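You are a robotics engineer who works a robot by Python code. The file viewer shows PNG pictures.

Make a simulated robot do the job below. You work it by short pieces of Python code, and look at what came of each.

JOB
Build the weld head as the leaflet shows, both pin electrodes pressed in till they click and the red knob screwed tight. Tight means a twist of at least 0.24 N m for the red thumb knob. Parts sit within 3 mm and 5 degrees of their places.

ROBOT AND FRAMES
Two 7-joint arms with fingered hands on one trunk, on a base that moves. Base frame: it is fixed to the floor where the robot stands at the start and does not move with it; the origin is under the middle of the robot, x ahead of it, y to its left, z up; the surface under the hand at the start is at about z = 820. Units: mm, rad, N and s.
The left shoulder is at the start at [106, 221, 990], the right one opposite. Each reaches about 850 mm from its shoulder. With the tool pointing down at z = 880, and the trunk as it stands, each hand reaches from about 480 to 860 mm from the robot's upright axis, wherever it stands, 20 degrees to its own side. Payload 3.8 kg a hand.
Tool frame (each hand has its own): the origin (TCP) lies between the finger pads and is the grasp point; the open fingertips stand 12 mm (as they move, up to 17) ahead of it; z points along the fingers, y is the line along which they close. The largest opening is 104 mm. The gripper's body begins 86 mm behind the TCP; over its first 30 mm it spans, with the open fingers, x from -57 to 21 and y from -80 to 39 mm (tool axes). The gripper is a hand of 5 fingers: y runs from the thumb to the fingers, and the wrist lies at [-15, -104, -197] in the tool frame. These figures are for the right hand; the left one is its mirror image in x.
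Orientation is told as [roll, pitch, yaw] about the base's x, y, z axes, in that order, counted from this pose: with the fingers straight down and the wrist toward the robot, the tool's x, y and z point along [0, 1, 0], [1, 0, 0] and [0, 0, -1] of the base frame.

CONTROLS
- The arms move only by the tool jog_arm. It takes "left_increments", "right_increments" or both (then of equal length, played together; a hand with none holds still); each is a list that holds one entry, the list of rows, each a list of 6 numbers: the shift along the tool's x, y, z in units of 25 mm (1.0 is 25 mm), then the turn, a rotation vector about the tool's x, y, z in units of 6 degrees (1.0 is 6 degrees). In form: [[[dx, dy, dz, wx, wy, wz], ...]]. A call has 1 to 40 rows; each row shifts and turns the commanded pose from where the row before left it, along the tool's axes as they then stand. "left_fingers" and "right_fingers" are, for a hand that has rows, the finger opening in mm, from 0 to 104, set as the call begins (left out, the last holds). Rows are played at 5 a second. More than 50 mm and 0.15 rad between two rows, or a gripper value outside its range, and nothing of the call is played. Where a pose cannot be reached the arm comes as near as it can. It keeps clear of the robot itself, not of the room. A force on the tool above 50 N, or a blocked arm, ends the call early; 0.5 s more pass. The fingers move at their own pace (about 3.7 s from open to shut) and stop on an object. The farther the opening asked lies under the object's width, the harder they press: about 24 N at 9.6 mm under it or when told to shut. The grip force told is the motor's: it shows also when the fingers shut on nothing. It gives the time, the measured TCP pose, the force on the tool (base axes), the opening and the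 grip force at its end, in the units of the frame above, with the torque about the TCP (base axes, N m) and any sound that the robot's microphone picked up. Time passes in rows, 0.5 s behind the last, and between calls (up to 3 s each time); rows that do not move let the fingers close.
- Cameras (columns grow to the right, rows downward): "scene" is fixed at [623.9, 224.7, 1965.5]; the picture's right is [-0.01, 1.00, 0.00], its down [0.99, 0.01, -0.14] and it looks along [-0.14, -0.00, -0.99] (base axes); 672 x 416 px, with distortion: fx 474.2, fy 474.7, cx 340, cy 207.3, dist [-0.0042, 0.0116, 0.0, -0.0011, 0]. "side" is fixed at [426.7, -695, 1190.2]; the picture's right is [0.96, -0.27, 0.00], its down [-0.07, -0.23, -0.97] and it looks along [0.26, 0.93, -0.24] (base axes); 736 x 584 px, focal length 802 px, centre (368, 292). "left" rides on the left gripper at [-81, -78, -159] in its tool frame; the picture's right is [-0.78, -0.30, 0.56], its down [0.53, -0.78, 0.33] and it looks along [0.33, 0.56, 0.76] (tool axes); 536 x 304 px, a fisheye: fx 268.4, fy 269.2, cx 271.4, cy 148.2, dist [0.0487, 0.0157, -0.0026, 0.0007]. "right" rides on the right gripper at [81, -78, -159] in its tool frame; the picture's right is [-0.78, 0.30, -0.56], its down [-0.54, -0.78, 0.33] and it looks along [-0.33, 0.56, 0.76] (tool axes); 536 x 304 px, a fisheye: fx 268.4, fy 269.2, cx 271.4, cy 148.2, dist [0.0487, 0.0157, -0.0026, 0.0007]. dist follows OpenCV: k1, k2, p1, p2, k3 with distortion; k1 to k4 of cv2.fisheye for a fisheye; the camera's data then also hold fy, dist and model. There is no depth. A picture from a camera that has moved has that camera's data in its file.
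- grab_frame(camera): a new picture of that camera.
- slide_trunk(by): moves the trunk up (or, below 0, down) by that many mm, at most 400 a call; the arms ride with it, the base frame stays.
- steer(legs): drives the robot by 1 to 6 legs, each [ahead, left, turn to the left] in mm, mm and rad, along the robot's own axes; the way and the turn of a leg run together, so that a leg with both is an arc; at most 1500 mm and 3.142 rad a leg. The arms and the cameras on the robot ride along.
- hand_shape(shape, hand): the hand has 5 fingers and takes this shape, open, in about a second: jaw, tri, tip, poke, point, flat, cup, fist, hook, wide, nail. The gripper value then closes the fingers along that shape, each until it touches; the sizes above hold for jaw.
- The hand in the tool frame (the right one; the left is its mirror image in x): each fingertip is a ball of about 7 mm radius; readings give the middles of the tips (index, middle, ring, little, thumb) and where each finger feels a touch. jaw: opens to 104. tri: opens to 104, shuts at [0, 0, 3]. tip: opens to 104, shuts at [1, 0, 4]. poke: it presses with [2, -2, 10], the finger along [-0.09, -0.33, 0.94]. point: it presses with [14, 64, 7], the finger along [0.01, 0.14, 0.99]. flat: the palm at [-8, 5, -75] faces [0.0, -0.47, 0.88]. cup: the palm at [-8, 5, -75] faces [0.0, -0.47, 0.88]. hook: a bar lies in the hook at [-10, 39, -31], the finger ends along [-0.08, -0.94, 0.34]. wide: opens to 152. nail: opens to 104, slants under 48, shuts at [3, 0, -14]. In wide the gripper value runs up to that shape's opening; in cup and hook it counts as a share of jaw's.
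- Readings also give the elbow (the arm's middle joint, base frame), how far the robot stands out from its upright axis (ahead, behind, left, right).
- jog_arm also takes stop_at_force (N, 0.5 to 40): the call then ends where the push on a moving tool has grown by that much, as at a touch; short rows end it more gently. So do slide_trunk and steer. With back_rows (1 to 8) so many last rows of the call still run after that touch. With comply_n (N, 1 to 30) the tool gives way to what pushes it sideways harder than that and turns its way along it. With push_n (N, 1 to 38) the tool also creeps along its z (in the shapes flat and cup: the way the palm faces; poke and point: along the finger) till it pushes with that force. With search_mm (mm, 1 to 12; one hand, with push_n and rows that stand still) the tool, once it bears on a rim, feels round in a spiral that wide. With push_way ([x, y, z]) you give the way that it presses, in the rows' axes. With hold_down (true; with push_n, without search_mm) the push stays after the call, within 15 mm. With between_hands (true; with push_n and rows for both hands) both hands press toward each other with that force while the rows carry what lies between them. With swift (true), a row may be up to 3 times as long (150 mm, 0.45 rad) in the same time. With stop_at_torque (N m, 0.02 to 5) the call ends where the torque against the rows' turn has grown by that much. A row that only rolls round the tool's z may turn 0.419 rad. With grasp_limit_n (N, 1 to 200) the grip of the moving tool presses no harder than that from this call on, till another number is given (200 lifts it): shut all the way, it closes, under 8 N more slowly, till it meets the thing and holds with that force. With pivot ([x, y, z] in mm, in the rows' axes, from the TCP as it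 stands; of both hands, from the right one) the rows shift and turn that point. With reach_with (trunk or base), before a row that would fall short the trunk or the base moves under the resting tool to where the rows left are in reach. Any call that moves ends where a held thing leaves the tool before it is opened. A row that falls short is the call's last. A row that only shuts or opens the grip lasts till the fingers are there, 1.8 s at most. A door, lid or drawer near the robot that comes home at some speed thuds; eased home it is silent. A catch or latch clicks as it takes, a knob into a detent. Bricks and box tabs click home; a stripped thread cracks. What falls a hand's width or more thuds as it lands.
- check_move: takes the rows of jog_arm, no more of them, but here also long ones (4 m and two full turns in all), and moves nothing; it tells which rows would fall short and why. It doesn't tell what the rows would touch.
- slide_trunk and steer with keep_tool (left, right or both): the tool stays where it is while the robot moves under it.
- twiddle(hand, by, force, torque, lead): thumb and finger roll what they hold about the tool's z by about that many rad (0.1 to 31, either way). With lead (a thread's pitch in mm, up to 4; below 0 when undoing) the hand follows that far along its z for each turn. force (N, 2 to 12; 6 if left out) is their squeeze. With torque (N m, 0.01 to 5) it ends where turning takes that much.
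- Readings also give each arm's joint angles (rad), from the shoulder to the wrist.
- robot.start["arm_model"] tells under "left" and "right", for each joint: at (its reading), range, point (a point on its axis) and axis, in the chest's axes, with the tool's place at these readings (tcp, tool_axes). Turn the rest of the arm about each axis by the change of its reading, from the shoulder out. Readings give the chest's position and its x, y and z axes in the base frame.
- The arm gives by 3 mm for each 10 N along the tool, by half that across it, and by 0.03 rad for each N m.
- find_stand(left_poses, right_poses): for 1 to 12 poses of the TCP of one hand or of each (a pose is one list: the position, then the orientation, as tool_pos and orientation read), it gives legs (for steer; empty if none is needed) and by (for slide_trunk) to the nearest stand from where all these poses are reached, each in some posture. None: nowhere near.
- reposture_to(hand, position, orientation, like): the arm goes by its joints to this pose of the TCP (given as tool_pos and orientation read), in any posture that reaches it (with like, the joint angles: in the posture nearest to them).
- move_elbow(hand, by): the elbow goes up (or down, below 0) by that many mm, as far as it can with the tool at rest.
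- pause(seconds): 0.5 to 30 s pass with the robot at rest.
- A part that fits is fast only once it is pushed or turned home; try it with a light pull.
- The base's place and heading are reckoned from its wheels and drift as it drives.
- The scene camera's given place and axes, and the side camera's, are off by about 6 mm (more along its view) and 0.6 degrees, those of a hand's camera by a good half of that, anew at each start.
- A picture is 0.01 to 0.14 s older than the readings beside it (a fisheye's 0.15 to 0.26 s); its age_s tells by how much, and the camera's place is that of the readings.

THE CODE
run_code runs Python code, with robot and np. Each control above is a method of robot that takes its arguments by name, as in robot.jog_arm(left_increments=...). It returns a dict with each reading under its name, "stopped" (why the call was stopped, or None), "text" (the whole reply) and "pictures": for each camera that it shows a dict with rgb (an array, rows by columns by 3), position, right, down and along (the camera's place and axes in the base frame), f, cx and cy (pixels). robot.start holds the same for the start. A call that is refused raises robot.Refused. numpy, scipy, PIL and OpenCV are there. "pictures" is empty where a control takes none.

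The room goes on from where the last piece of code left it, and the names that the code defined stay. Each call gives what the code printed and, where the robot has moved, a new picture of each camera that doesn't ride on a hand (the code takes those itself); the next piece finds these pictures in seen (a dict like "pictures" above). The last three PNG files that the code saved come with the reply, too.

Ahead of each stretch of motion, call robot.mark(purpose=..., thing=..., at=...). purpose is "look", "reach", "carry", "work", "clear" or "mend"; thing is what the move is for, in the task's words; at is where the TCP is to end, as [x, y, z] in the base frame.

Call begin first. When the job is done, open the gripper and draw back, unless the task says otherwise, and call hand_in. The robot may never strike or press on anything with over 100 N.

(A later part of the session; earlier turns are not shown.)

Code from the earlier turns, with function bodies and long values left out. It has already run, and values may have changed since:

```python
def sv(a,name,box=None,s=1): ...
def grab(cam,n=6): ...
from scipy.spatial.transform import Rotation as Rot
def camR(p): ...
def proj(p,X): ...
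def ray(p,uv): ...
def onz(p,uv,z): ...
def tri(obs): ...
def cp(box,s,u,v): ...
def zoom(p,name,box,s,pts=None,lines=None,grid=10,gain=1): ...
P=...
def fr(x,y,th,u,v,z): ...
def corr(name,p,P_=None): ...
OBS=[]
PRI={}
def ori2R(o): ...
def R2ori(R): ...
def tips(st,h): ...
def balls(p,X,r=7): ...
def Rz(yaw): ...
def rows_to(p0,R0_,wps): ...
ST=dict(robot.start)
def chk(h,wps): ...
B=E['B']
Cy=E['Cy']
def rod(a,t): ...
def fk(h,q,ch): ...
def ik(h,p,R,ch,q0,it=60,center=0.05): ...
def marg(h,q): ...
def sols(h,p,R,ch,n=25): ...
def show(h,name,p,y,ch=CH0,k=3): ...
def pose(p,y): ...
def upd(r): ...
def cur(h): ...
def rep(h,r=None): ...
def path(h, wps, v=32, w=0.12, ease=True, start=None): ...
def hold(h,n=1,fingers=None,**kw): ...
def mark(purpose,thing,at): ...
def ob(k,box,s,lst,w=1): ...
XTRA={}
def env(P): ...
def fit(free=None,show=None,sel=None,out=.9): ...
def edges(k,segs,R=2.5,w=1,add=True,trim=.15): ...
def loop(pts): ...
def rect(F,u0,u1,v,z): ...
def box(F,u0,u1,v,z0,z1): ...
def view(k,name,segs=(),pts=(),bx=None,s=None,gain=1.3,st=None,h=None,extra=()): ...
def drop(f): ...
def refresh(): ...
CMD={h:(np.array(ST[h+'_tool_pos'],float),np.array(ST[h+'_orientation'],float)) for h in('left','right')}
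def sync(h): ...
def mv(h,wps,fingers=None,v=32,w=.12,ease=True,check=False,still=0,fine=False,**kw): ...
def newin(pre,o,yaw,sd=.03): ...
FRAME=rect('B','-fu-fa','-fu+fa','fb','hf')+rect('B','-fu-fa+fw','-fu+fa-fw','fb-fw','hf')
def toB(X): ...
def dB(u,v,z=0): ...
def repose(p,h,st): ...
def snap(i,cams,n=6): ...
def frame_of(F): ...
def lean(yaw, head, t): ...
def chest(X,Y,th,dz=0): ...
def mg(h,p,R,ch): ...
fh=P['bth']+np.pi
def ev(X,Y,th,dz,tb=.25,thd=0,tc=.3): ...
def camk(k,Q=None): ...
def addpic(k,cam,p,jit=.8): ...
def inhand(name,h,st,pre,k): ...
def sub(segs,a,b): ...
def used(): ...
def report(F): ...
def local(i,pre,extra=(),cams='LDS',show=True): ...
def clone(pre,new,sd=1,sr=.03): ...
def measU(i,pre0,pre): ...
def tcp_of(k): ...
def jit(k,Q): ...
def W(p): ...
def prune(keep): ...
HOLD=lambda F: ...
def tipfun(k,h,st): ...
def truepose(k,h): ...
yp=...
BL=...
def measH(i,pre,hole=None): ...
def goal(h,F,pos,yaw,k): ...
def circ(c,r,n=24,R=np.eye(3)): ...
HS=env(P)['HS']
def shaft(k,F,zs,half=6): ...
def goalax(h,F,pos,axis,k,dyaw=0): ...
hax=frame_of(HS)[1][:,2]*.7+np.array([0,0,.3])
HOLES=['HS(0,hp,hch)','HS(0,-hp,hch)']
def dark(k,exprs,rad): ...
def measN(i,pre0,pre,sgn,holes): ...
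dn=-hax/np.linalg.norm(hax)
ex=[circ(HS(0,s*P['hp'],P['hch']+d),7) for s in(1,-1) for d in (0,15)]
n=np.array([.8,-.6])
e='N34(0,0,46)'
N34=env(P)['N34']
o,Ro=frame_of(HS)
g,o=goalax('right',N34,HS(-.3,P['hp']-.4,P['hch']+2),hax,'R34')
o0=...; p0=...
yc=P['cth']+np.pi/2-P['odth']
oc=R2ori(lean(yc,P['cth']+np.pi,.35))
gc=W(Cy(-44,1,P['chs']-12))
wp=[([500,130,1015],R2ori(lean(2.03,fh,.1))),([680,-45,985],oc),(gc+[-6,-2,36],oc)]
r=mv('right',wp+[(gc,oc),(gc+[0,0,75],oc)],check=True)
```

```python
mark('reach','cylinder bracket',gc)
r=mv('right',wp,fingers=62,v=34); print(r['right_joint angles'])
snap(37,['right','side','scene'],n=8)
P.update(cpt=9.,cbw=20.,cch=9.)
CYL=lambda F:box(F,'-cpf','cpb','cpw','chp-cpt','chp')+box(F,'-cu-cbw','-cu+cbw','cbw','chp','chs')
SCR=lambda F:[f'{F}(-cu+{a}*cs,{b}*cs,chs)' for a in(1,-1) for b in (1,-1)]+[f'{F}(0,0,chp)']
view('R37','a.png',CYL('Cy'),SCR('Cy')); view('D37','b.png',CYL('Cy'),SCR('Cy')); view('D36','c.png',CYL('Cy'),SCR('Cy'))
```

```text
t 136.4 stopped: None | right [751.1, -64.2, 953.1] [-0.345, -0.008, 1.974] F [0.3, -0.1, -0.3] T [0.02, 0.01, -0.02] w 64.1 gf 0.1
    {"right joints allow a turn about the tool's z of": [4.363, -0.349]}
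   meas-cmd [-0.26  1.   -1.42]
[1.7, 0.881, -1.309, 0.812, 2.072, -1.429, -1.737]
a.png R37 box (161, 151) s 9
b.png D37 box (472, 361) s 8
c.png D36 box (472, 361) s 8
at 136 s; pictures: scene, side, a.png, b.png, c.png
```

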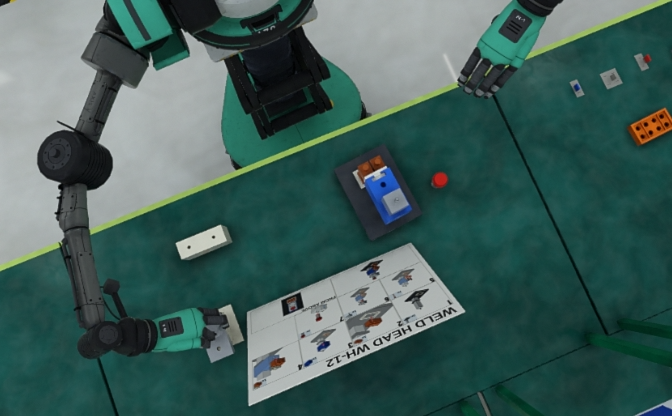

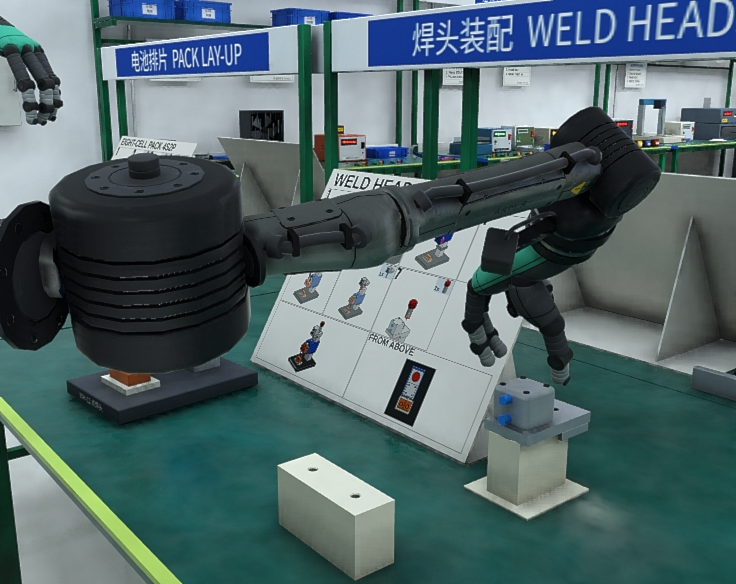

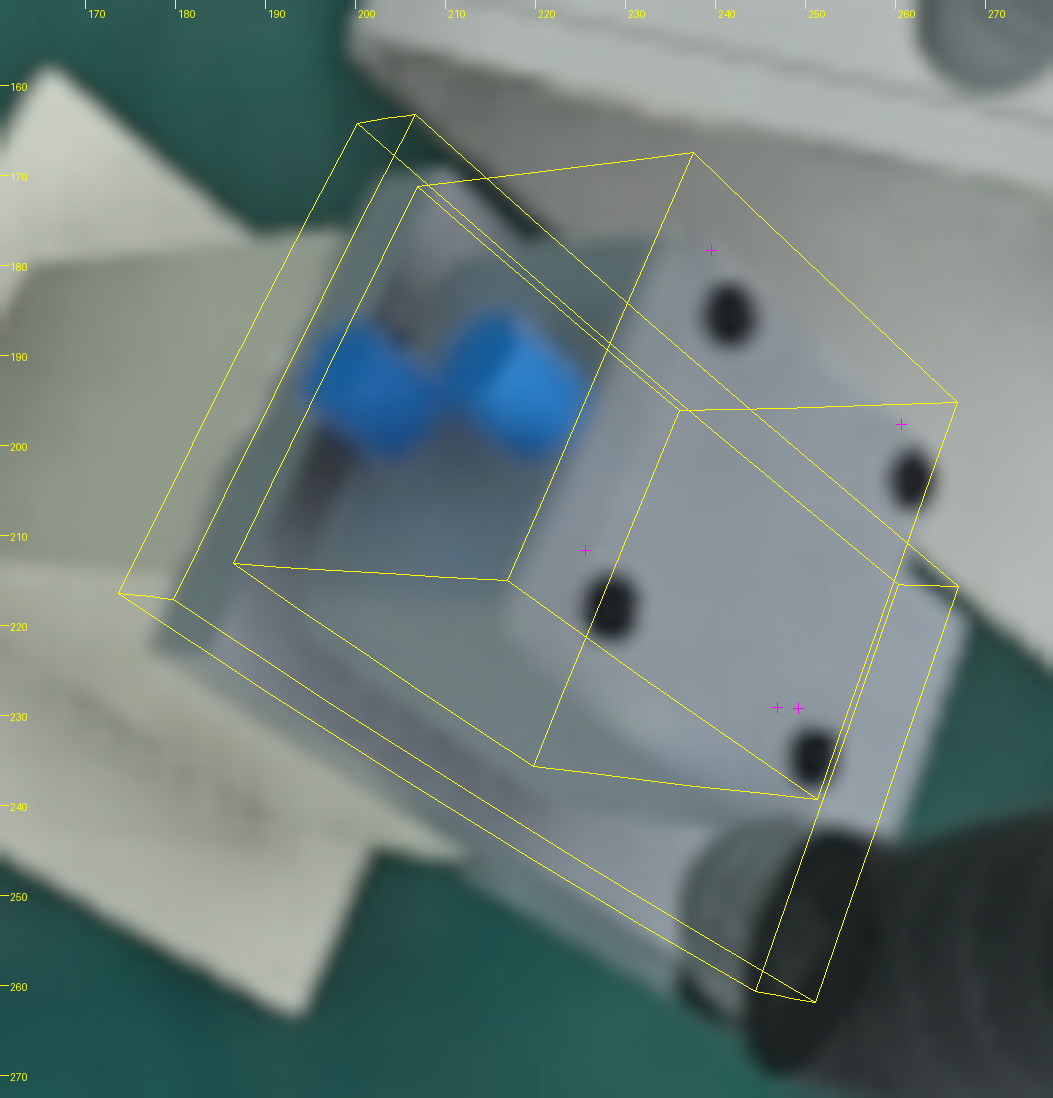

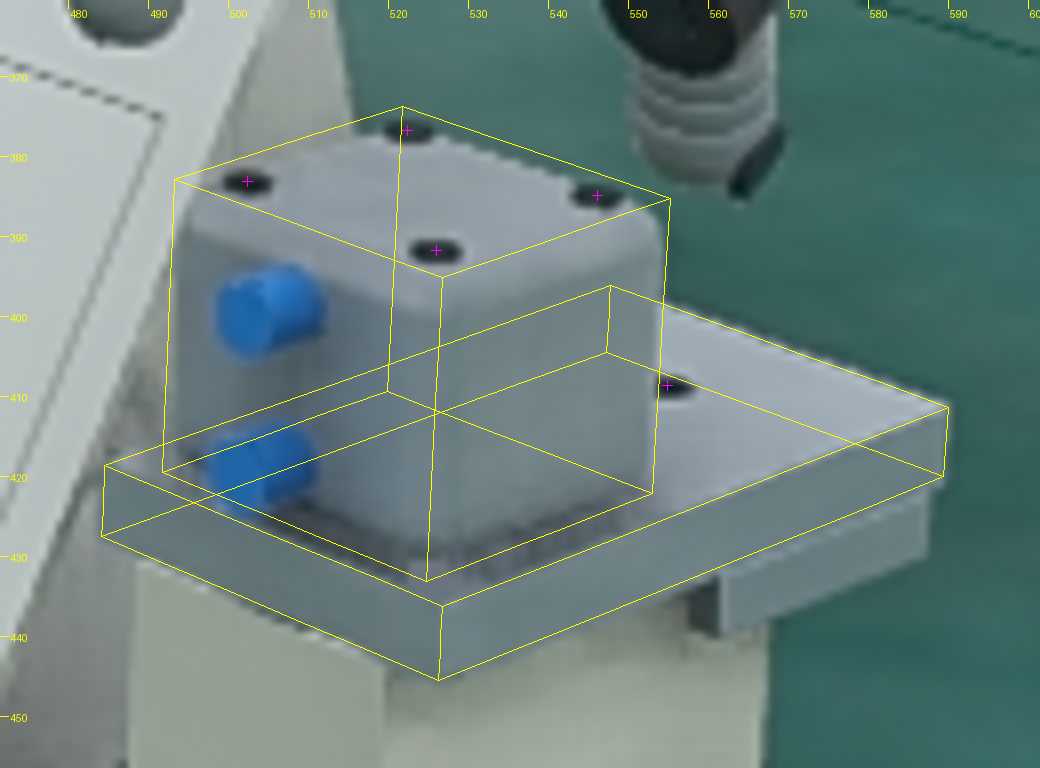

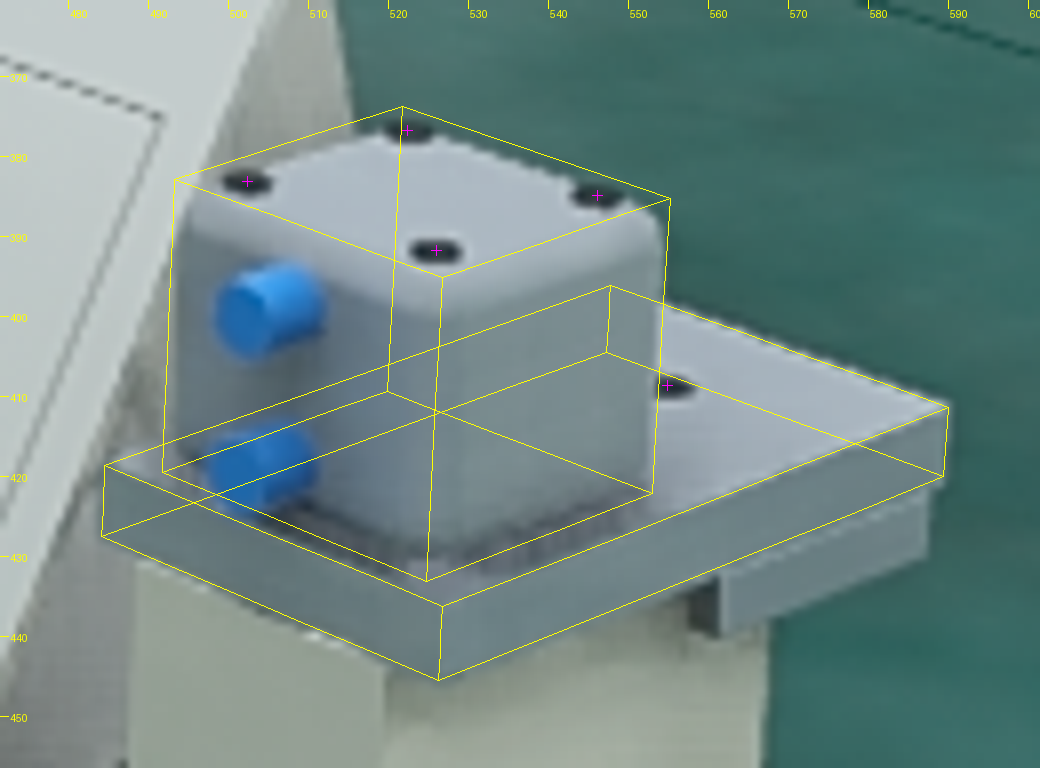

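```python
ob('R37',(161,151),9,[('Cy(-cu-cs,cs,chs)',729,316),('Cy(-cu+cs,cs,chs)',912,481),('Cy(-cu+cs,-cs,chs)',814,758),('Cy(-cu-cs,-cs,chs)',610,608),('Cy(cpb,cpw,chp)',971,620),('Cy(-cpf,-cpw,chp-cpt)',146,652),('St(-sa,sb,sh)',52,62),('St(sa,-sb,sh)',305,1021)])
tipfun('R37','right',ST37); ob('D37',(472,361),8,[('TR37(4)',697,125)],.25)
ob('D37',(472,361),8,[('Cy(-cpf,-cpw,chp-cpt)',440,685),('Cy(cpb,-cpw,chp-cpt)',944,482)])
keep={'0','1','3','4','7','8','11','12','14','15','16','24','25','37'}
sel=lambda o:o[0][1:] in keep
import re
def free_for(sel):
    O=[o for o in OBS if sel(o)]; G={k:[o for o in O if o[0]==k] for k in set(o[0] for o in O)}
    def f(Q):
        E=env(Q); return np.concatenate([proj(camk(k,Q),[eval(o[1],E) for o in G[k]]).ravel() for k in G])
    f0=f(P); return [k for k in P if np.abs(f({**P,k:P[k]+.01})-f0).max()>1e-7]
fit(free=free_for(sel),sel=sel,show=['od','right','c','R37','b','g','v','k','ur','hs','hc','zt'],out=1.3); refresh(); US=env(P)['US'];HS=env(P)['HS']
pt,Rt=truepose('R37','right'); o_,Ro=frame_of(Cy); print(Ro.T@(pt-o_),R2ori(Rt),P['cth']+np.pi/2)
view('D37','b.png',CYL('Cy'),SCR('Cy')+['TR37(0)','TR37(1)','TR37(4)'])
view('S37','c.png',[],SCR('Cy')+['TR37(0)','TR37(1)','TR37(4)'])
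```

```text
rms 0.23 {'D16': 0.12, 'S12': 0.06, 'R16': 0.12, 'L4': 0.29, 'L8': 0.27, 'S11': 0.09, 'L14': 0.27, 'R0': 0.28, 'R14': 0.27, 'L16': 0.16, 'R15': 0.16, 'D4': 0.36, 'R25': 0.14, 'L1': 0.29, 'S14': 0.13, 'R37': 0.29, 'D37': 0.74, 'L12': 0.1, 'L0': 0.21, 'D24': 0.1, 'S0': 0.22, 'D0': 0.37, 'L3': 0.29, 'D12': 0.12, 'L7': 0.24, 'L24': 0.19, 'R24': 0.16, 'D3': 0.28, 'D14': 0.11, 'D15': 0.15, 'D11': 0.14, 'L11': 0.13}
zt=820.8±0.6, bx=481.8±0.4, by=332.8±0.4, bth=0.495±0.002, cw=19.8±0.1, hc=184.5±0.3, hs=209.2±0.5, kw=27.7±0.2, hcf=12.1±0.1, hcw=27.3±0.1, hch=30.4±0.2, cx=799.7±0.8, cy=-42.4±0.7, cth=0.410±0.003, cu=48.2±0.4, cs=14.0±0.1, chs=110.1±0.3, chp=73.6±0.3, cpb=20.8±0.5, cpf=71.9±0.5, cpw=25.8±0.2, kx=411.8±0.6, ky=451.2±0.6, kh=58.0±0.9, right0=0.6±0.5, right1=-0.8±0.5, right2=4.1±0.6, right3=-2.6±1.7, right4=-1.5±1.6, right5=4.9±1.5, ur=46.8±0.3, odx=-0.2±0.7, ody=0.1±1.0, odth=0.005±0.002, vx=0.5±0.3, vy=-0.0±0.2, vz=0.9±0.3, vth=-0.004±0.003, vpth=-0.009±0.003, gu=-98.9±0.3, gv=-0.0±0.3, gz=91.1±0.3, gth=-0.003±0.005, gpth=-0.028±0.008, R37_0=-3.2±0.5, R37_1=0.8±0.6, R37_2=0.8±0.5, R37_3=-0.9±2.1, R37_4=3.6±2.0, R37_5=0.4±2.2, cpt=9.4±0.3
out D37 TR37(4) [-1.79 -0.14]
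[-54.48   4.52 133.11] [-0.34 -0.01  1.98] 1.9806686566844909
b.png D37 box (470, 337) s 8
c.png S37 box (175, 305) s 12
at 136 s; pictures: b.png, c.png
```

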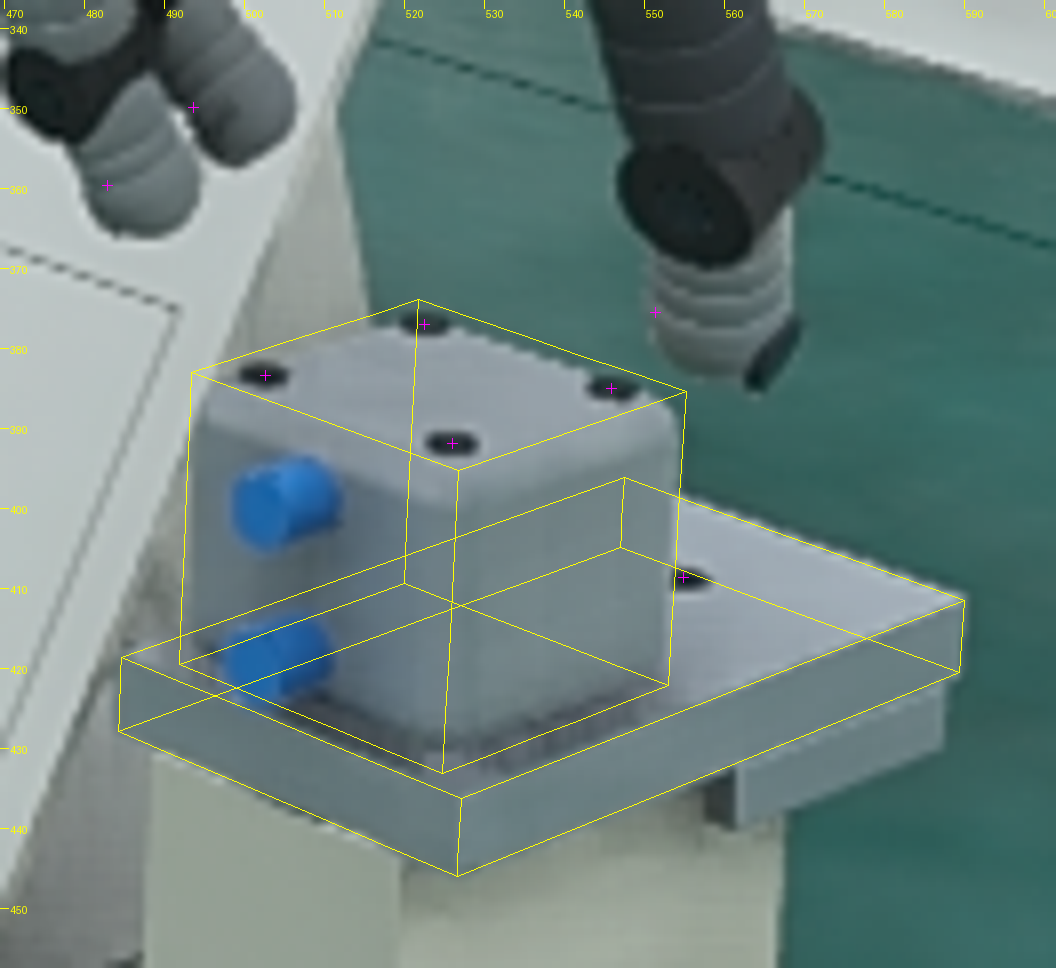

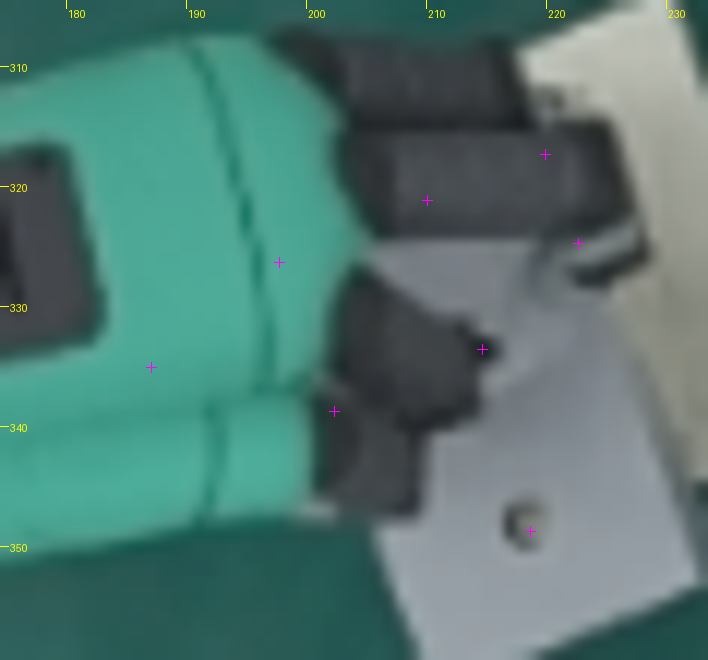

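```python
old=R37['rgb'].copy(); raw=robot.grab_frame(camera='right'); print(raw['text'][:300]); raw=raw['pictures']['right']; print(raw['position'],R37['position'],raw['age_s'],Rot.from_matrix(camR(raw).T@camR(R37)).as_rotvec()*1000)
new=grab('right',8)
sv(np.hstack([old[150:280,160:300],new['rgb'][150:280,160:300]]),'a.png',s=5)
view('R37','b.png',CYL('Cy'),SCR('Cy')+['TR37(0)','TR37(1)','TR37(4)','St(-sa,sb,sh)','St(sa,-sb,sh)','St(-sa,-sb,sh)','Q(qa,qb,qh)','Q(qa,qb,0)','Q(qa,-qb,0)'],bx=(0,0,330,304),s=4)
```

```text
taken
[ 662.5 -190.  1074.7] [ 662.34 -187.92 1074.33] 0.251 [-1.06 -1.68  0.88]
b.png R37 box (0, 0) s 4
at 136 s; pictures: a.png, b.png
```

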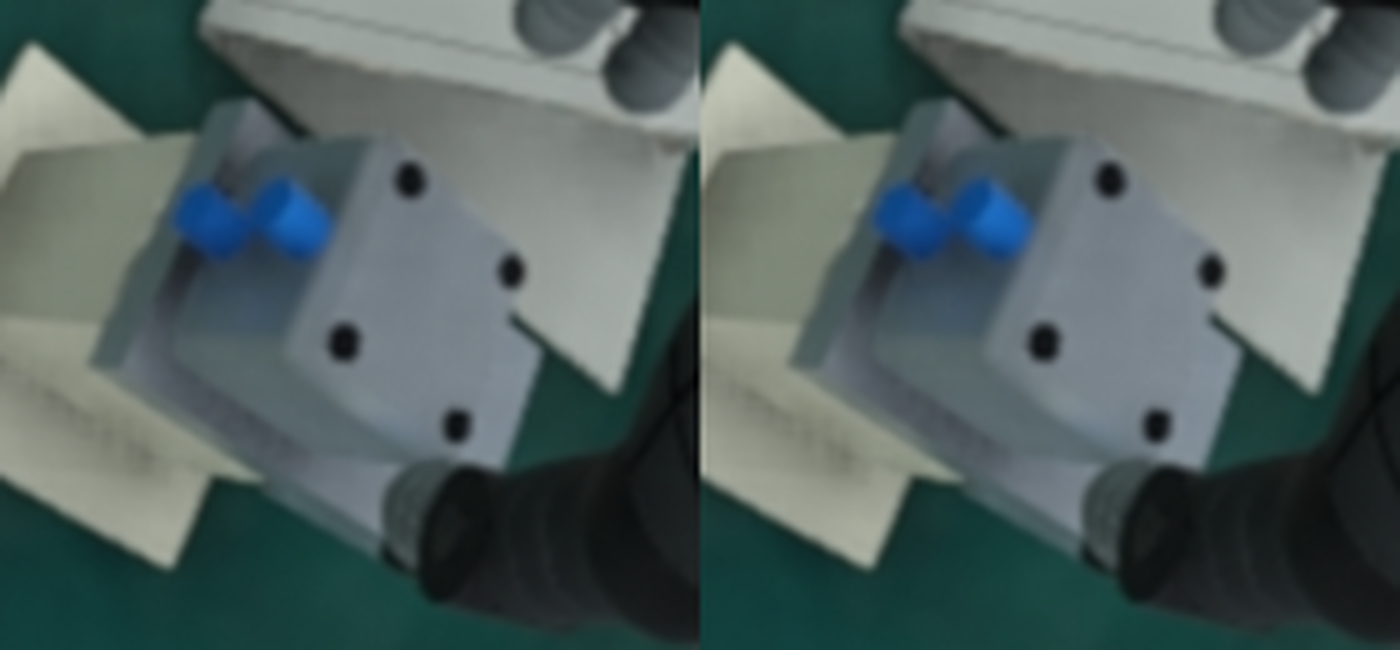

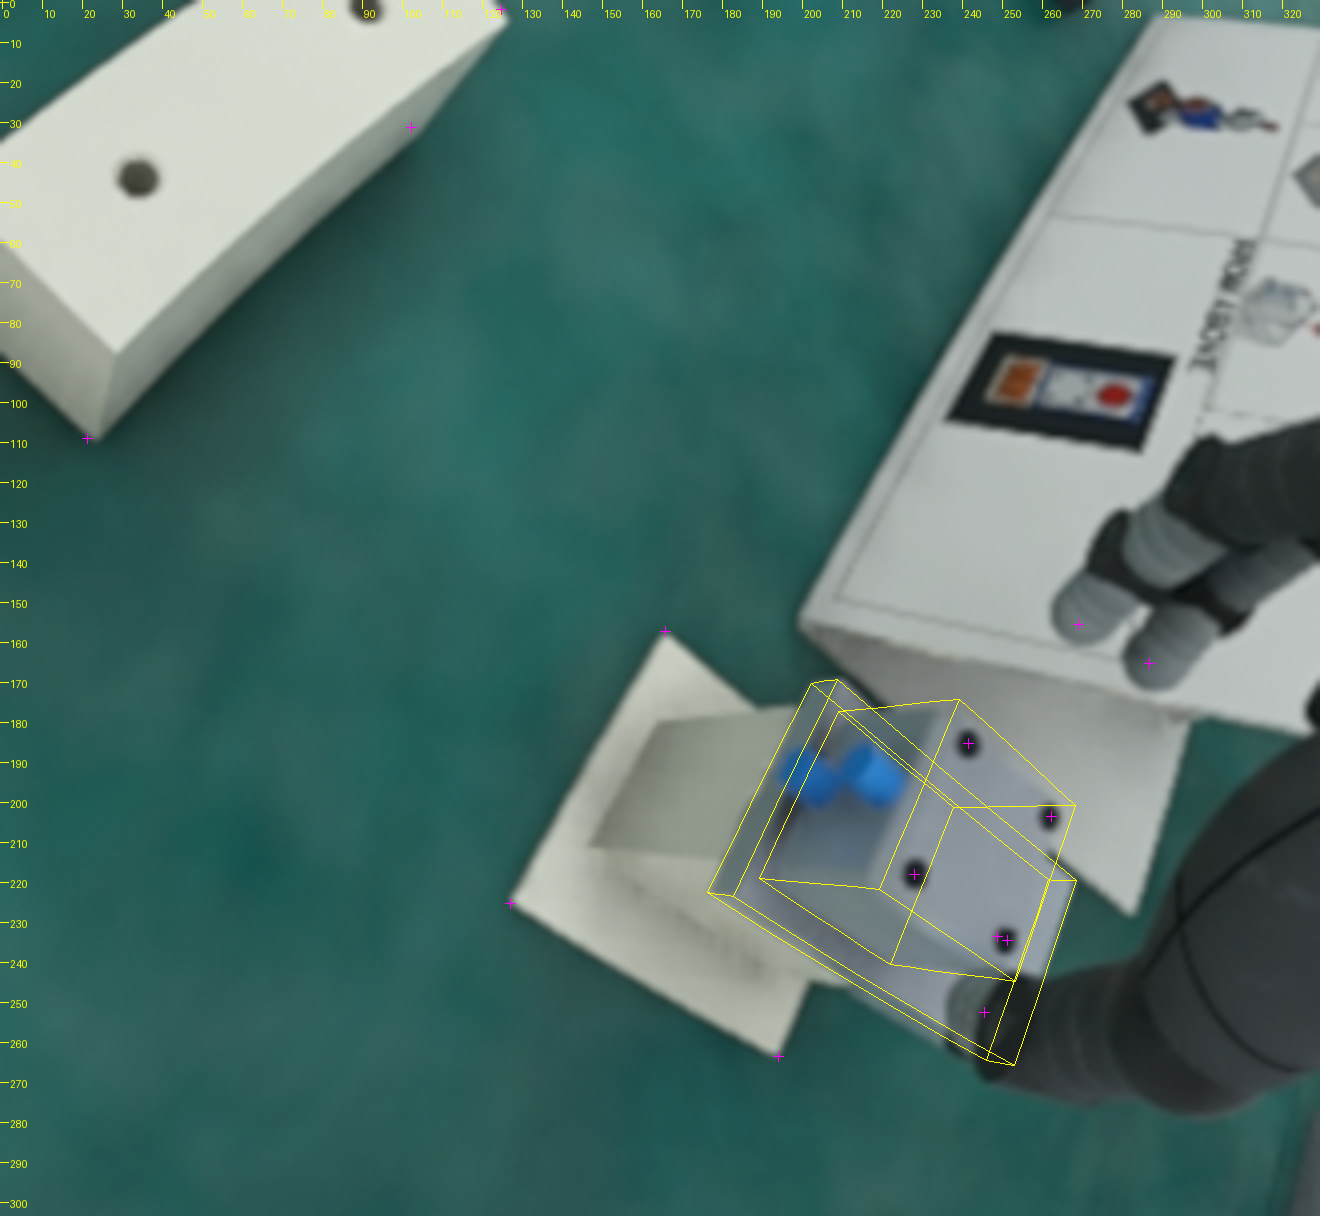

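```python
drop(lambda o:o[0]=='R37' or 'TR37' in o[2]); keep.discard('37'); keep.add('38')
r=upd(robot.pause(seconds=.5)); rep('right',r)
snap(38,['right','side'],n=8)
fit(free=free_for(sel),sel=sel,show=['od','right','cx','cy'],out=1.3)
def darkc(k,exprs,rad):
    dark(k,exprs,rad)
view('R38','a.png',CYL('Cy'),SCR('Cy'))
dark('R38',SCR('Cy')[:4],6)
tipfun('R38','right',ST38)
fit(free=free_for(sel),sel=sel,show=['od','right','c','R38','b','g','v','k','ur','hs','hc','zt'],out=1.3); refresh(); US=env(P)['US'];HS=env(P)['HS']
pt,Rt=truepose('R38','right'); o_,Ro=frame_of(Cy); print(Ro.T@(pt-o_),R2ori(Rt),P['cth']+np.pi/2)
view('D38','b.png',CYL('Cy'),SCR('Cy')+['TR38(0)','TR38(1)','TR38(4)'])
```

```text
t 136.9 stopped: None | right [750.8, -64.1, 953.3] [-0.347, -0.005, 1.974] F [-0.1, 0.4, -0.1] T [0.02, 0.03, 0.01] w 64.1 gf 0.0
    {'left_mean force': [0.2, -0.18, 0.14], 'right_mean force': [-0.56, -0.01, 0.33]}
rms 0.22 {'D16': 0.12, 'S12': 0.06, 'R16': 0.11, 'L4': 0.3, 'L8': 0.27, 'S11': 0.1, 'L14': 0.27, 'R0': 0.27, 'R14': 0.27, 'L16': 0.16, 'R15': 0.15, 'D4': 0.36, 'R25': 0.14, 'L1': 0.29, 'S14': 0.13, 'L12': 0.1, 'L0': 0.21, 'D24': 0.1, 'S0': 0.22, 'D0': 0.36, 'L3': 0.29, 'D12': 0.12, 'L7': 0.24, 'L24': 0.18, 'R24': 0.16, 'D3': 0.28, 'D14': 0.12, 'D15': 0.15, 'D11': 0.14, 'L11': 0.13}
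cx=798.6±0.8, cy=-42.2±0.7, right0=0.0±0.5, right1=0.2±0.5, right2=4.7±0.7, right3=-2.1±1.8, right4=-2.7±1.7, right5=4.1±1.7, odx=0.3±0.7, ody=-0.2±1.0, odth=0.006±0.002
a.png R38 box (161, 150) s 8
R38 [array([ 0.5 , -2.21]), array([ 0.82, -2.62]), array([ 1.26, -2.13]), array([ 1.48, -2.79])]
rms 0.22 {'D16': 0.12, 'S12': 0.06, 'R16': 0.11, 'L4': 0.3, 'L8': 0.27, 'S11': 0.1, 'L14': 0.27, 'R0': 0.27, 'R14': 0.27, 'L16': 0.17, 'R15': 0.15, 'D4': 0.36, 'R25': 0.14, 'L1': 0.29, 'S14': 0.13, 'L12': 0.1, 'L0': 0.21, 'D24': 0.1, 'S0': 0.22, 'D0': 0.36, 'L3': 0.29, 'D12': 0.12, 'L7': 0.24, 'R38': 0.17, 'L24': 0.19, 'R24': 0.16, 'D3': 0.28, 'D14': 0.12, 'D15': 0.15, 'D11': 0.14, 'L11': 0.13}
zt=820.9±0.6, bx=481.6±0.4, by=332.7±0.4, bth=0.494±0.002, cw=19.7±0.1, hc=183.9±0.3, hs=208.5±0.5, kw=27.6±0.2, hcf=12.0±0.1, hcw=27.2±0.1, hch=30.2±0.2, cx=798.2±0.8, cy=-41.9±0.7, cth=0.407±0.003, cu=48.1±0.4, cs=14.0±0.1, chs=109.9±0.3, chp=73.4±0.3, cpb=21.0±0.5, cpf=71.8±0.5, cpw=25.6±0.2, kx=411.9±0.6, ky=451.0±0.6, kh=57.7±0.9, right0=-0.1±0.5, right1=0.3±0.5, right2=4.8±0.6, right3=-2.4±1.7, right4=-2.9±1.7, right5=4.6±1.6, ur=46.6±0.3, odx=0.4±0.7, ody=-0.0±1.0, odth=0.005±0.002, vx=0.4±0.3, vy=-0.0±0.2, vz=0.9±0.3, vth=-0.003±0.003, vpth=-0.009±0.003, gu=-98.8±0.3, gv=-0.1±0.3, gz=90.8±0.3, gth=-0.003±0.005, gpth=-0.026±0.008, R38_0=0.6±0.6, R38_1=-1.1±0.6, R38_2=-0.0±0.6, R38_3=0.4±2.4, R38_4=-0.8±2.4, R38_5=0.3±2.3
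[-49.96   0.55 132.33] [-0.35 -0.    1.98] 1.977591470142411
b.png D38 box (472, 338) s 8
at 137 s; pictures: scene, side, a.png, b.png
```

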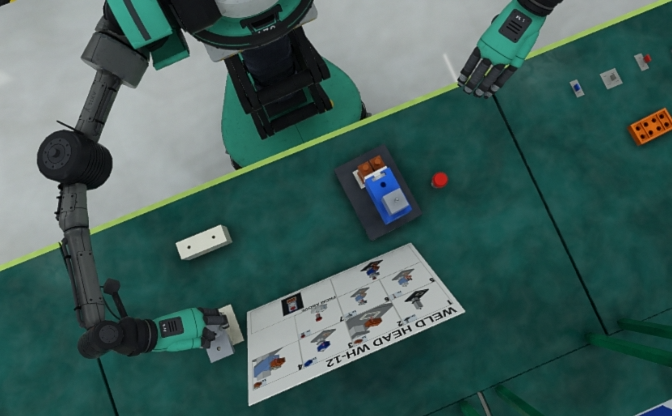

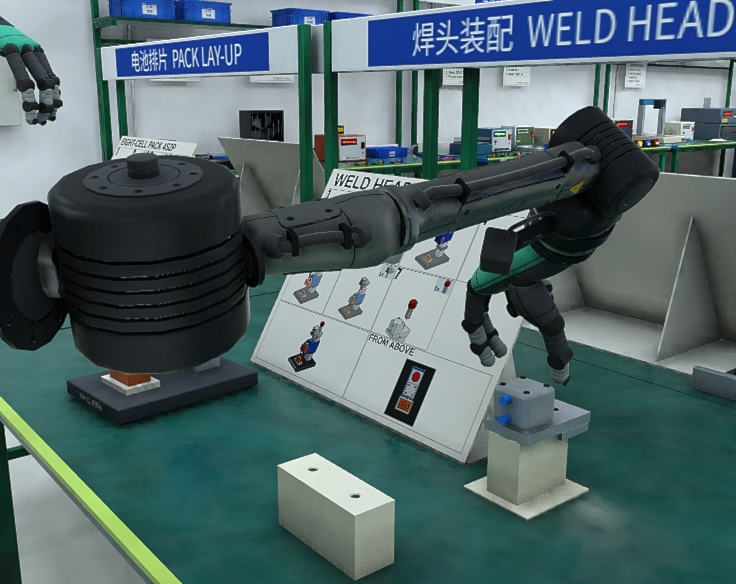

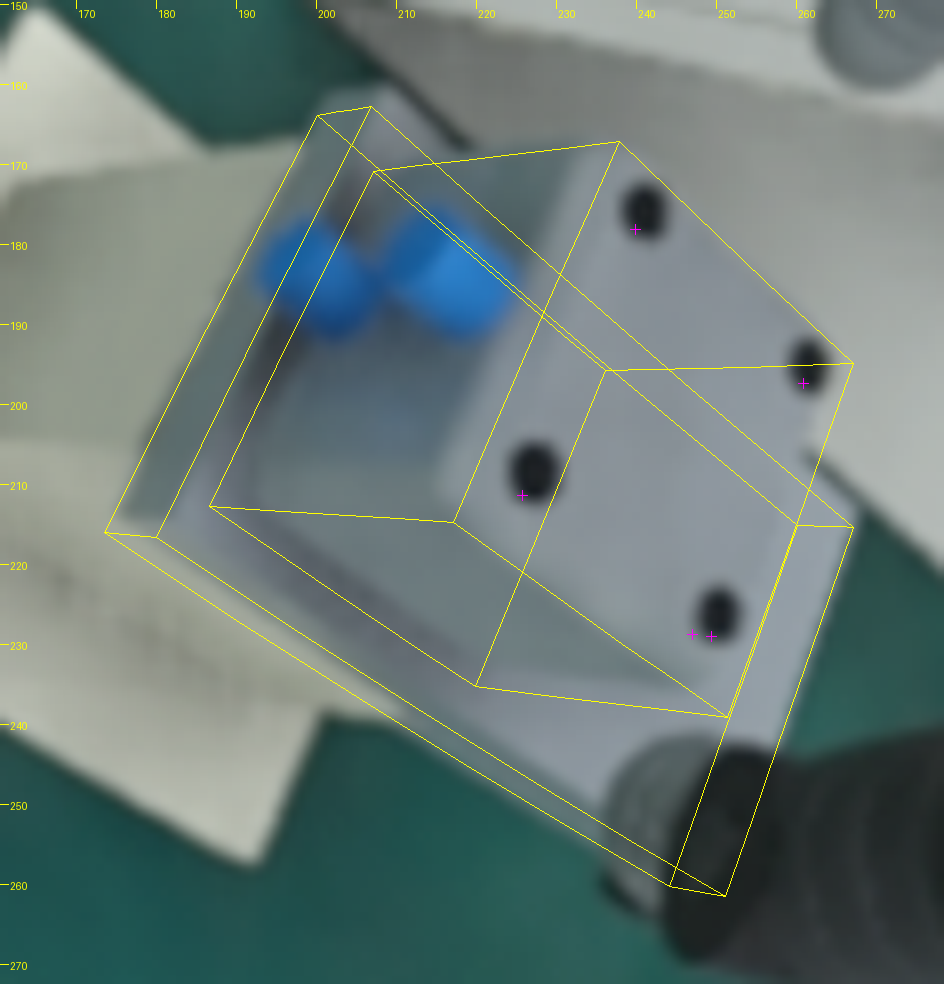

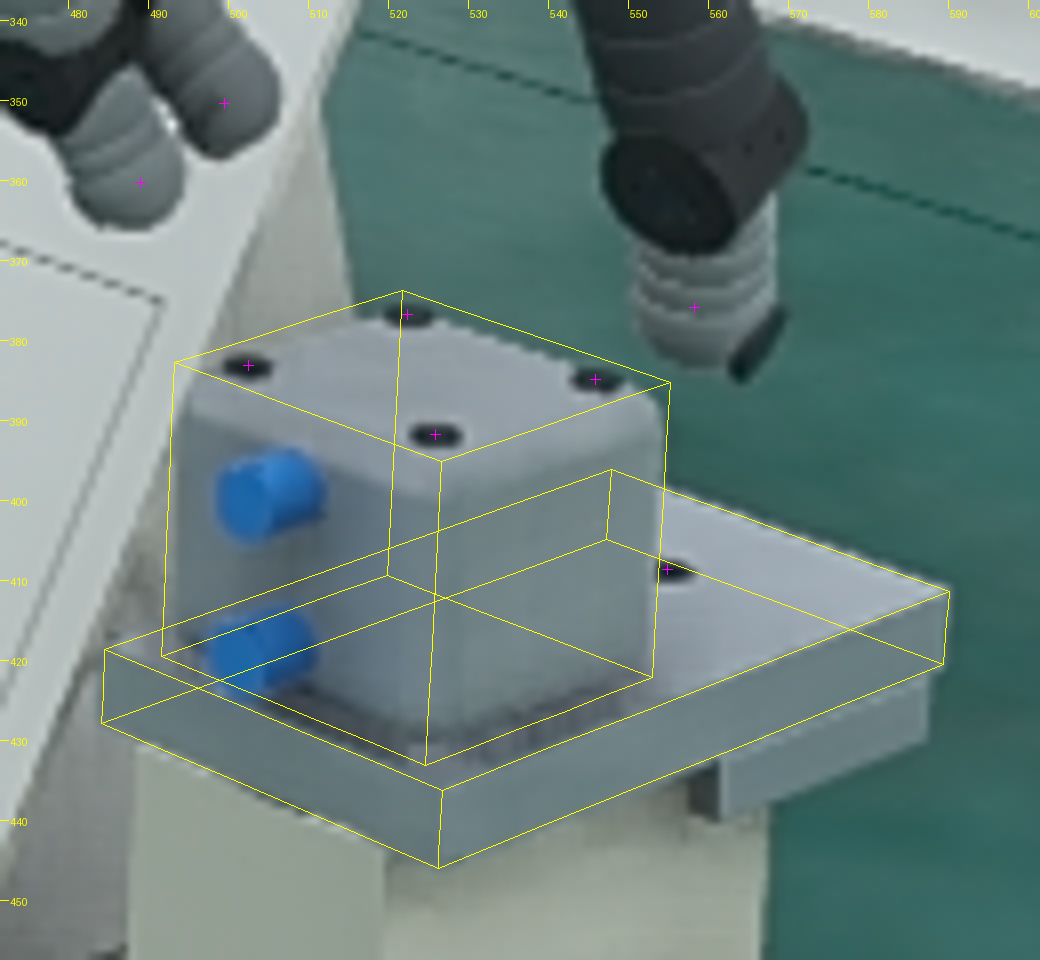

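```python
g=CMD['right'][0]+Cy(-45.8,1,98.5)-pt
mark('reach','cylinder bracket',g)
r=mv('right',[(g,oc)],v=12,fingers=54)
r=hold('right',1,fingers=18,grasp_limit_n=200); print(r['right_fingertips'])
T=r.get('right_touch')
if T and T[0] and T[1] and T[4]:
    mark('carry','cylinder bracket',W(B(-45.8,1,P['hc']+34.5)))
    r=mv('right',[(g+[0,0,74],oc)],v=14,still=2)
    snap(39,['right','side','scene'],n=8)
    o_,Ro=frame_of(Cy); Rt0=Rt; loc=Rt0.T@(o_-Cy(-45.8,1,98.5)); print(loc)
    newin('ca',loc,-np.pi/2,sd=.1); P['cabth']=.347; PRI['cabth']=(.347,.1); inhand('C39','right',ST,'ca','R39'); print(frame_of(env(P)['C39']))
    view('R39','a.png',CYL('C39'),SCR('C39')+['C39(-cu,0,5)']); view('D39','b.png',CYL('C39'),SCR('C39')+['C39(-cu,0,5)'])
```

```text
t 138.3 stopped: None | right [754.2, -63.0, 919.5] [-0.347, -0.005, 1.974] F [0.4, -0.4, 0.6] T [0.02, -0.01, 0.01] w 53.5 gf 0.1
    {"right joints allow a turn about the tool's z of": [1.047, -0.349]}
   meas-cmd [-0.81  0.14 -1.18]
t 139.6 stopped: None | right [755.7, -63.5, 918.5] [-0.347, -0.005, 1.974] F [0.3, -0.9, 0.0] T [-0.01, 0.03, -0.02] w 32.9 gf 24.1
    {'left_mean force': [0.04, -0.14, 0.03], 'right_mean force': [-0.04, 0.1, -0.17], 'right_touch': [[8.0, 20.0, 4.8], [-9.0, 19.6, 4.0], None, None, [0.6, -22.0, 2.7]], "right joints allow a turn about the tool's z of": [1.047, -0.349]}
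[[7.6, 23.5, 3.8], [-8.5, 23.8, 4.4], [-24.8, -7.0, -61.2], [-35.5, -6.6, -66.7], [0.1, -26.5, 3.5]]
t 141.5 stopped: None | right [755.1, -64.8, 991.3] [-0.345, -0.005, 1.974] F [-0.1, -0.4, -3.7] T [0.03, 0.03, 0.01] w 31.8 gf 24.2
    {'left_mean force': [0.0, -0.03, -0.23], 'right_mean force': [-0.33, -0.07, -3.32], 'right_touch': [[7.6, 19.9, 4.3], [-9.7, 20.6, 4.6], None, None, [-0.3, -21.7, 3.2]], "right joints allow a turn about the tool's z of": [4.189, -0.175]}
   meas-cmd [ 0.09 -1.66 -3.38]
[ -9.47  -1.59 108.21]
(array([798.01, -43.61, 892.67]), array([[ 0.92, -0.4 ,  0.  ],
       [ 0.4 ,  0.92, -0.  ],
       [-0.  ,  0.  ,  1.  ]]))
a.png R39 box (175, 141) s 8
b.png D39 box (476, 289) s 7
at 142 s; pictures: scene, side, a.png, b.png
```

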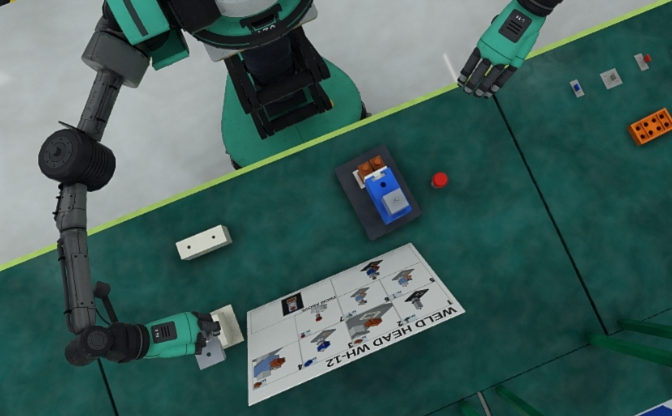

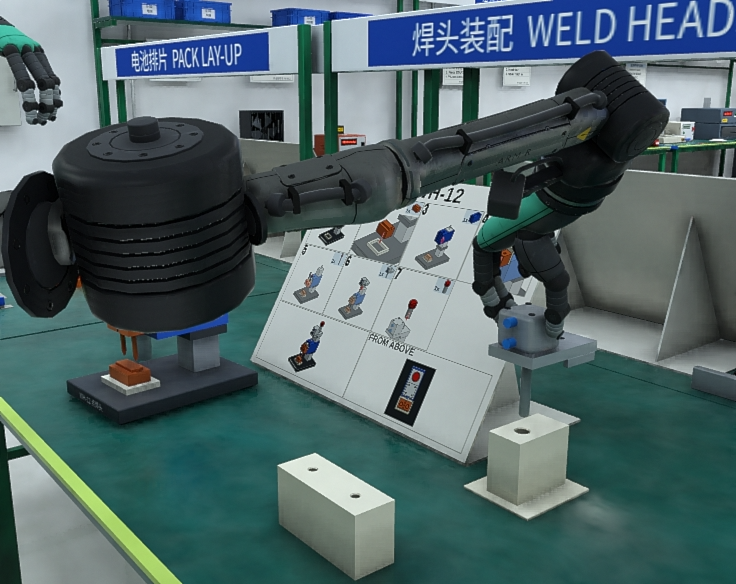

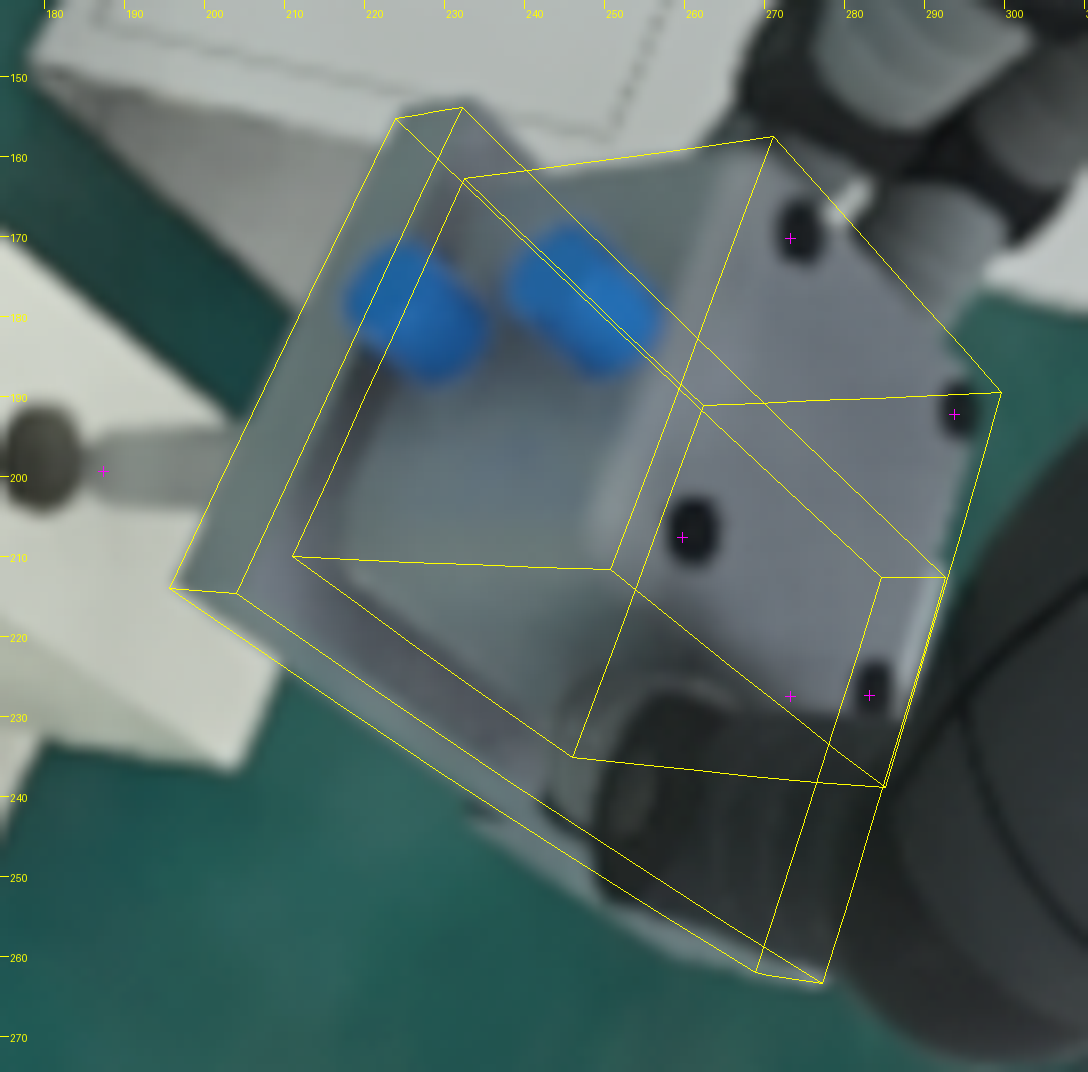

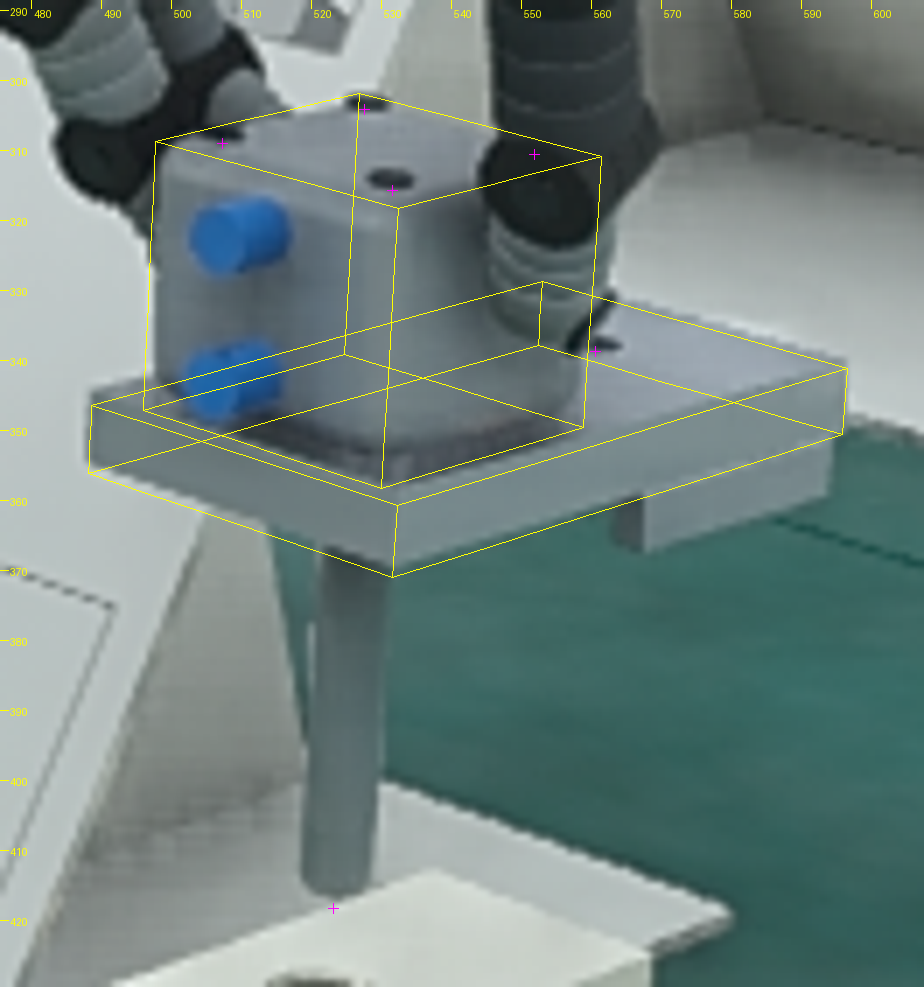

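```python
CR=[('C(-cpf,cpw,chp-cpt)','C(-cpf,-cpw,chp-cpt)'),('C(-cpf,-cpw,chp-cpt)','C(-25,-cpw,chp-cpt)'),('C(-cpf,cpw,chp-cpt)','C(-cpf,cpw,chp)'),('C(-cpf,cpw,chp)','C(-62,cpw,chp)')]
CD=[('C(-cpf,cpw,chp-cpt)','C(-cpf,cpw,chp)'),('C(cpb,-cpw,chp-cpt)','C(cpb,-cpw,chp)'),('C(-cpf,cpw,chp-cpt)','C(-cpf,-5,chp-cpt)'),('C(-cpf,-cpw,chp-cpt)','C(-28,-cpw,chp-cpt)')]
dark('R39',SCR('C39')[:4],6); edges('R39',sub(CR,'C','C39'),R=2); edges('D39',sub(CD,'C','C39'),R=2.2); dark('D39',[SCR('C39')[3]],4.5)
P.update(crz=8.,cru=48.); ob('D39',(476,289),7,[('C39(-cru,0,crz)',335,886)]); 
n=np.array([1.,0]); e='C39(-cru,0,50)'; OBS.append(('D39',compile(e,'e','eval'),e,cp((476,289),7,351,600),np.array([n,[0,0]])))
local(39,'ca',['crz','cru'],cams='RD')
XTRA['CC39']=lambda P:(lambda u,v,z:XTRA['C39'](P)(u-1,v,z+P['chp']-P['cpt']))
F=env(P)['CC39']
def goal(h,F,pos,yaw,k):
    o,Ro=frame_of(F); dR=Rot.from_rotvec([0,0,yaw]).as_matrix()@Ro.T
    pm=truepose(k,h)[0]; pc,oc=CMD[h]
    return W(pos+dR@(pm-o))+(pc-W(pm)), R2ori(dR@ori2R(oc))
g,o=goal('right',F,B(0,0,P['hs']+5),P['bth'],'R39'); print(g,o)
wp=[([685,-75,1025],o),([550,100,1085],o),(g+dB(-3,-15,24),o),(g,o)]
r=mv('right',wp+[(g-[0,0,32],o)],check=True)
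if 'every row' in r['text']:
    r=mv('right',wp,v=30,still=3)
    snap(40,['right','side','scene','left'],n=8); clone('ca','cb_',sd=.7,sr=.015); inhand('C40','right',ST,'cb_','R40')
    for k,n in [('R40','a.png'),('D40','b.png'),('L40','c.png')]: view(k,n,CYL('C40')[:12]+rect('B','-cw','cw','cw','hc')+rect('US','-uf','ub','uw','uh'),SCR('C40')+['C40(-cru,0,crz)','US(-ur,0,uh)','B(0,0,hs)'])
```

```text
R39 [array([ 2.22, -0.63]), array([1.99, 4.89]), array([ 1.23, -0.91]), array([ 1.26, -0.73])]
R39 -0.2 0.4 | -0.8 0.2 | -1.3 | -1.8 |
D39 -0.7 | 0.2 | -1.3 -1.4 | -1.3 -1.0 |
D39 [array([-0.05, -1.32])]
rms 0.97 {'R39': 1.32, 'D39': 0.19}
cax=-9.1±0.5, cay=-3.1±0.4, caz=101.9±0.4, caath=-0.018±0.003, cabth=0.333±0.004, cacth=-1.588±0.004, R39_0=-0.0±0.4, R39_1=-0.6±0.7, R39_2=-2.0±0.3, R39_3=0.3±2.4, R39_4=0.4±2.4, R39_5=1.8±2.4, crz=6.1±0.5, cru=47.5±0.5
out R39 C39(-cu+1*cs,1*cs,chs) [0.97 1.79]
out R39 C39(-cu+1*cs,-1*cs,chs) [-0.42 -4.75]
out R39 C39(-cu+-1*cs,1*cs,chs) [1.16 0.24]
out R39 C39(-cu+-1*cs,-1*cs,chs) [-1.03  1.78]
out R39 (C39(-cpf,-cpw,chp-cpt))*0.6750+(C39(-25,-cpw,chp-cpt))*0.3250 [1.38 0.  ]
[ 444.8   316.79 1069.12] [-0.34  0.02  2.07]
21 every row is in reach
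t 146.4 stopped: None | right [445.3, 316.1, 1069.2] [-0.337, 0.019, 2.071] F [0.4, 0.2, -2.8] T [-0.02, 0.06, -0.02] w 31.7 gf 24.2
    {'left_mean force': [-0.01, -0.02, -0.14], 'right_mean force': [-0.11, -0.08, -3.31], 'right_touch': [[8.3, 20.2, 3.8], [-8.4, 19.7, 4.3], None, None, [-0.1, -21.7, 2.9]], "right joints allow a turn about the tool's z of": [3.142, -1.222]}
   meas-cmd [ 0.5  -0.69  0.08]
a.png R40 box (125, 140) s 6
b.png D40 box (117, 169) s 8
c.png L40 box (227, 36) s 10
at 146 s; pictures: scene, side, a.png, b.png, c.png
```

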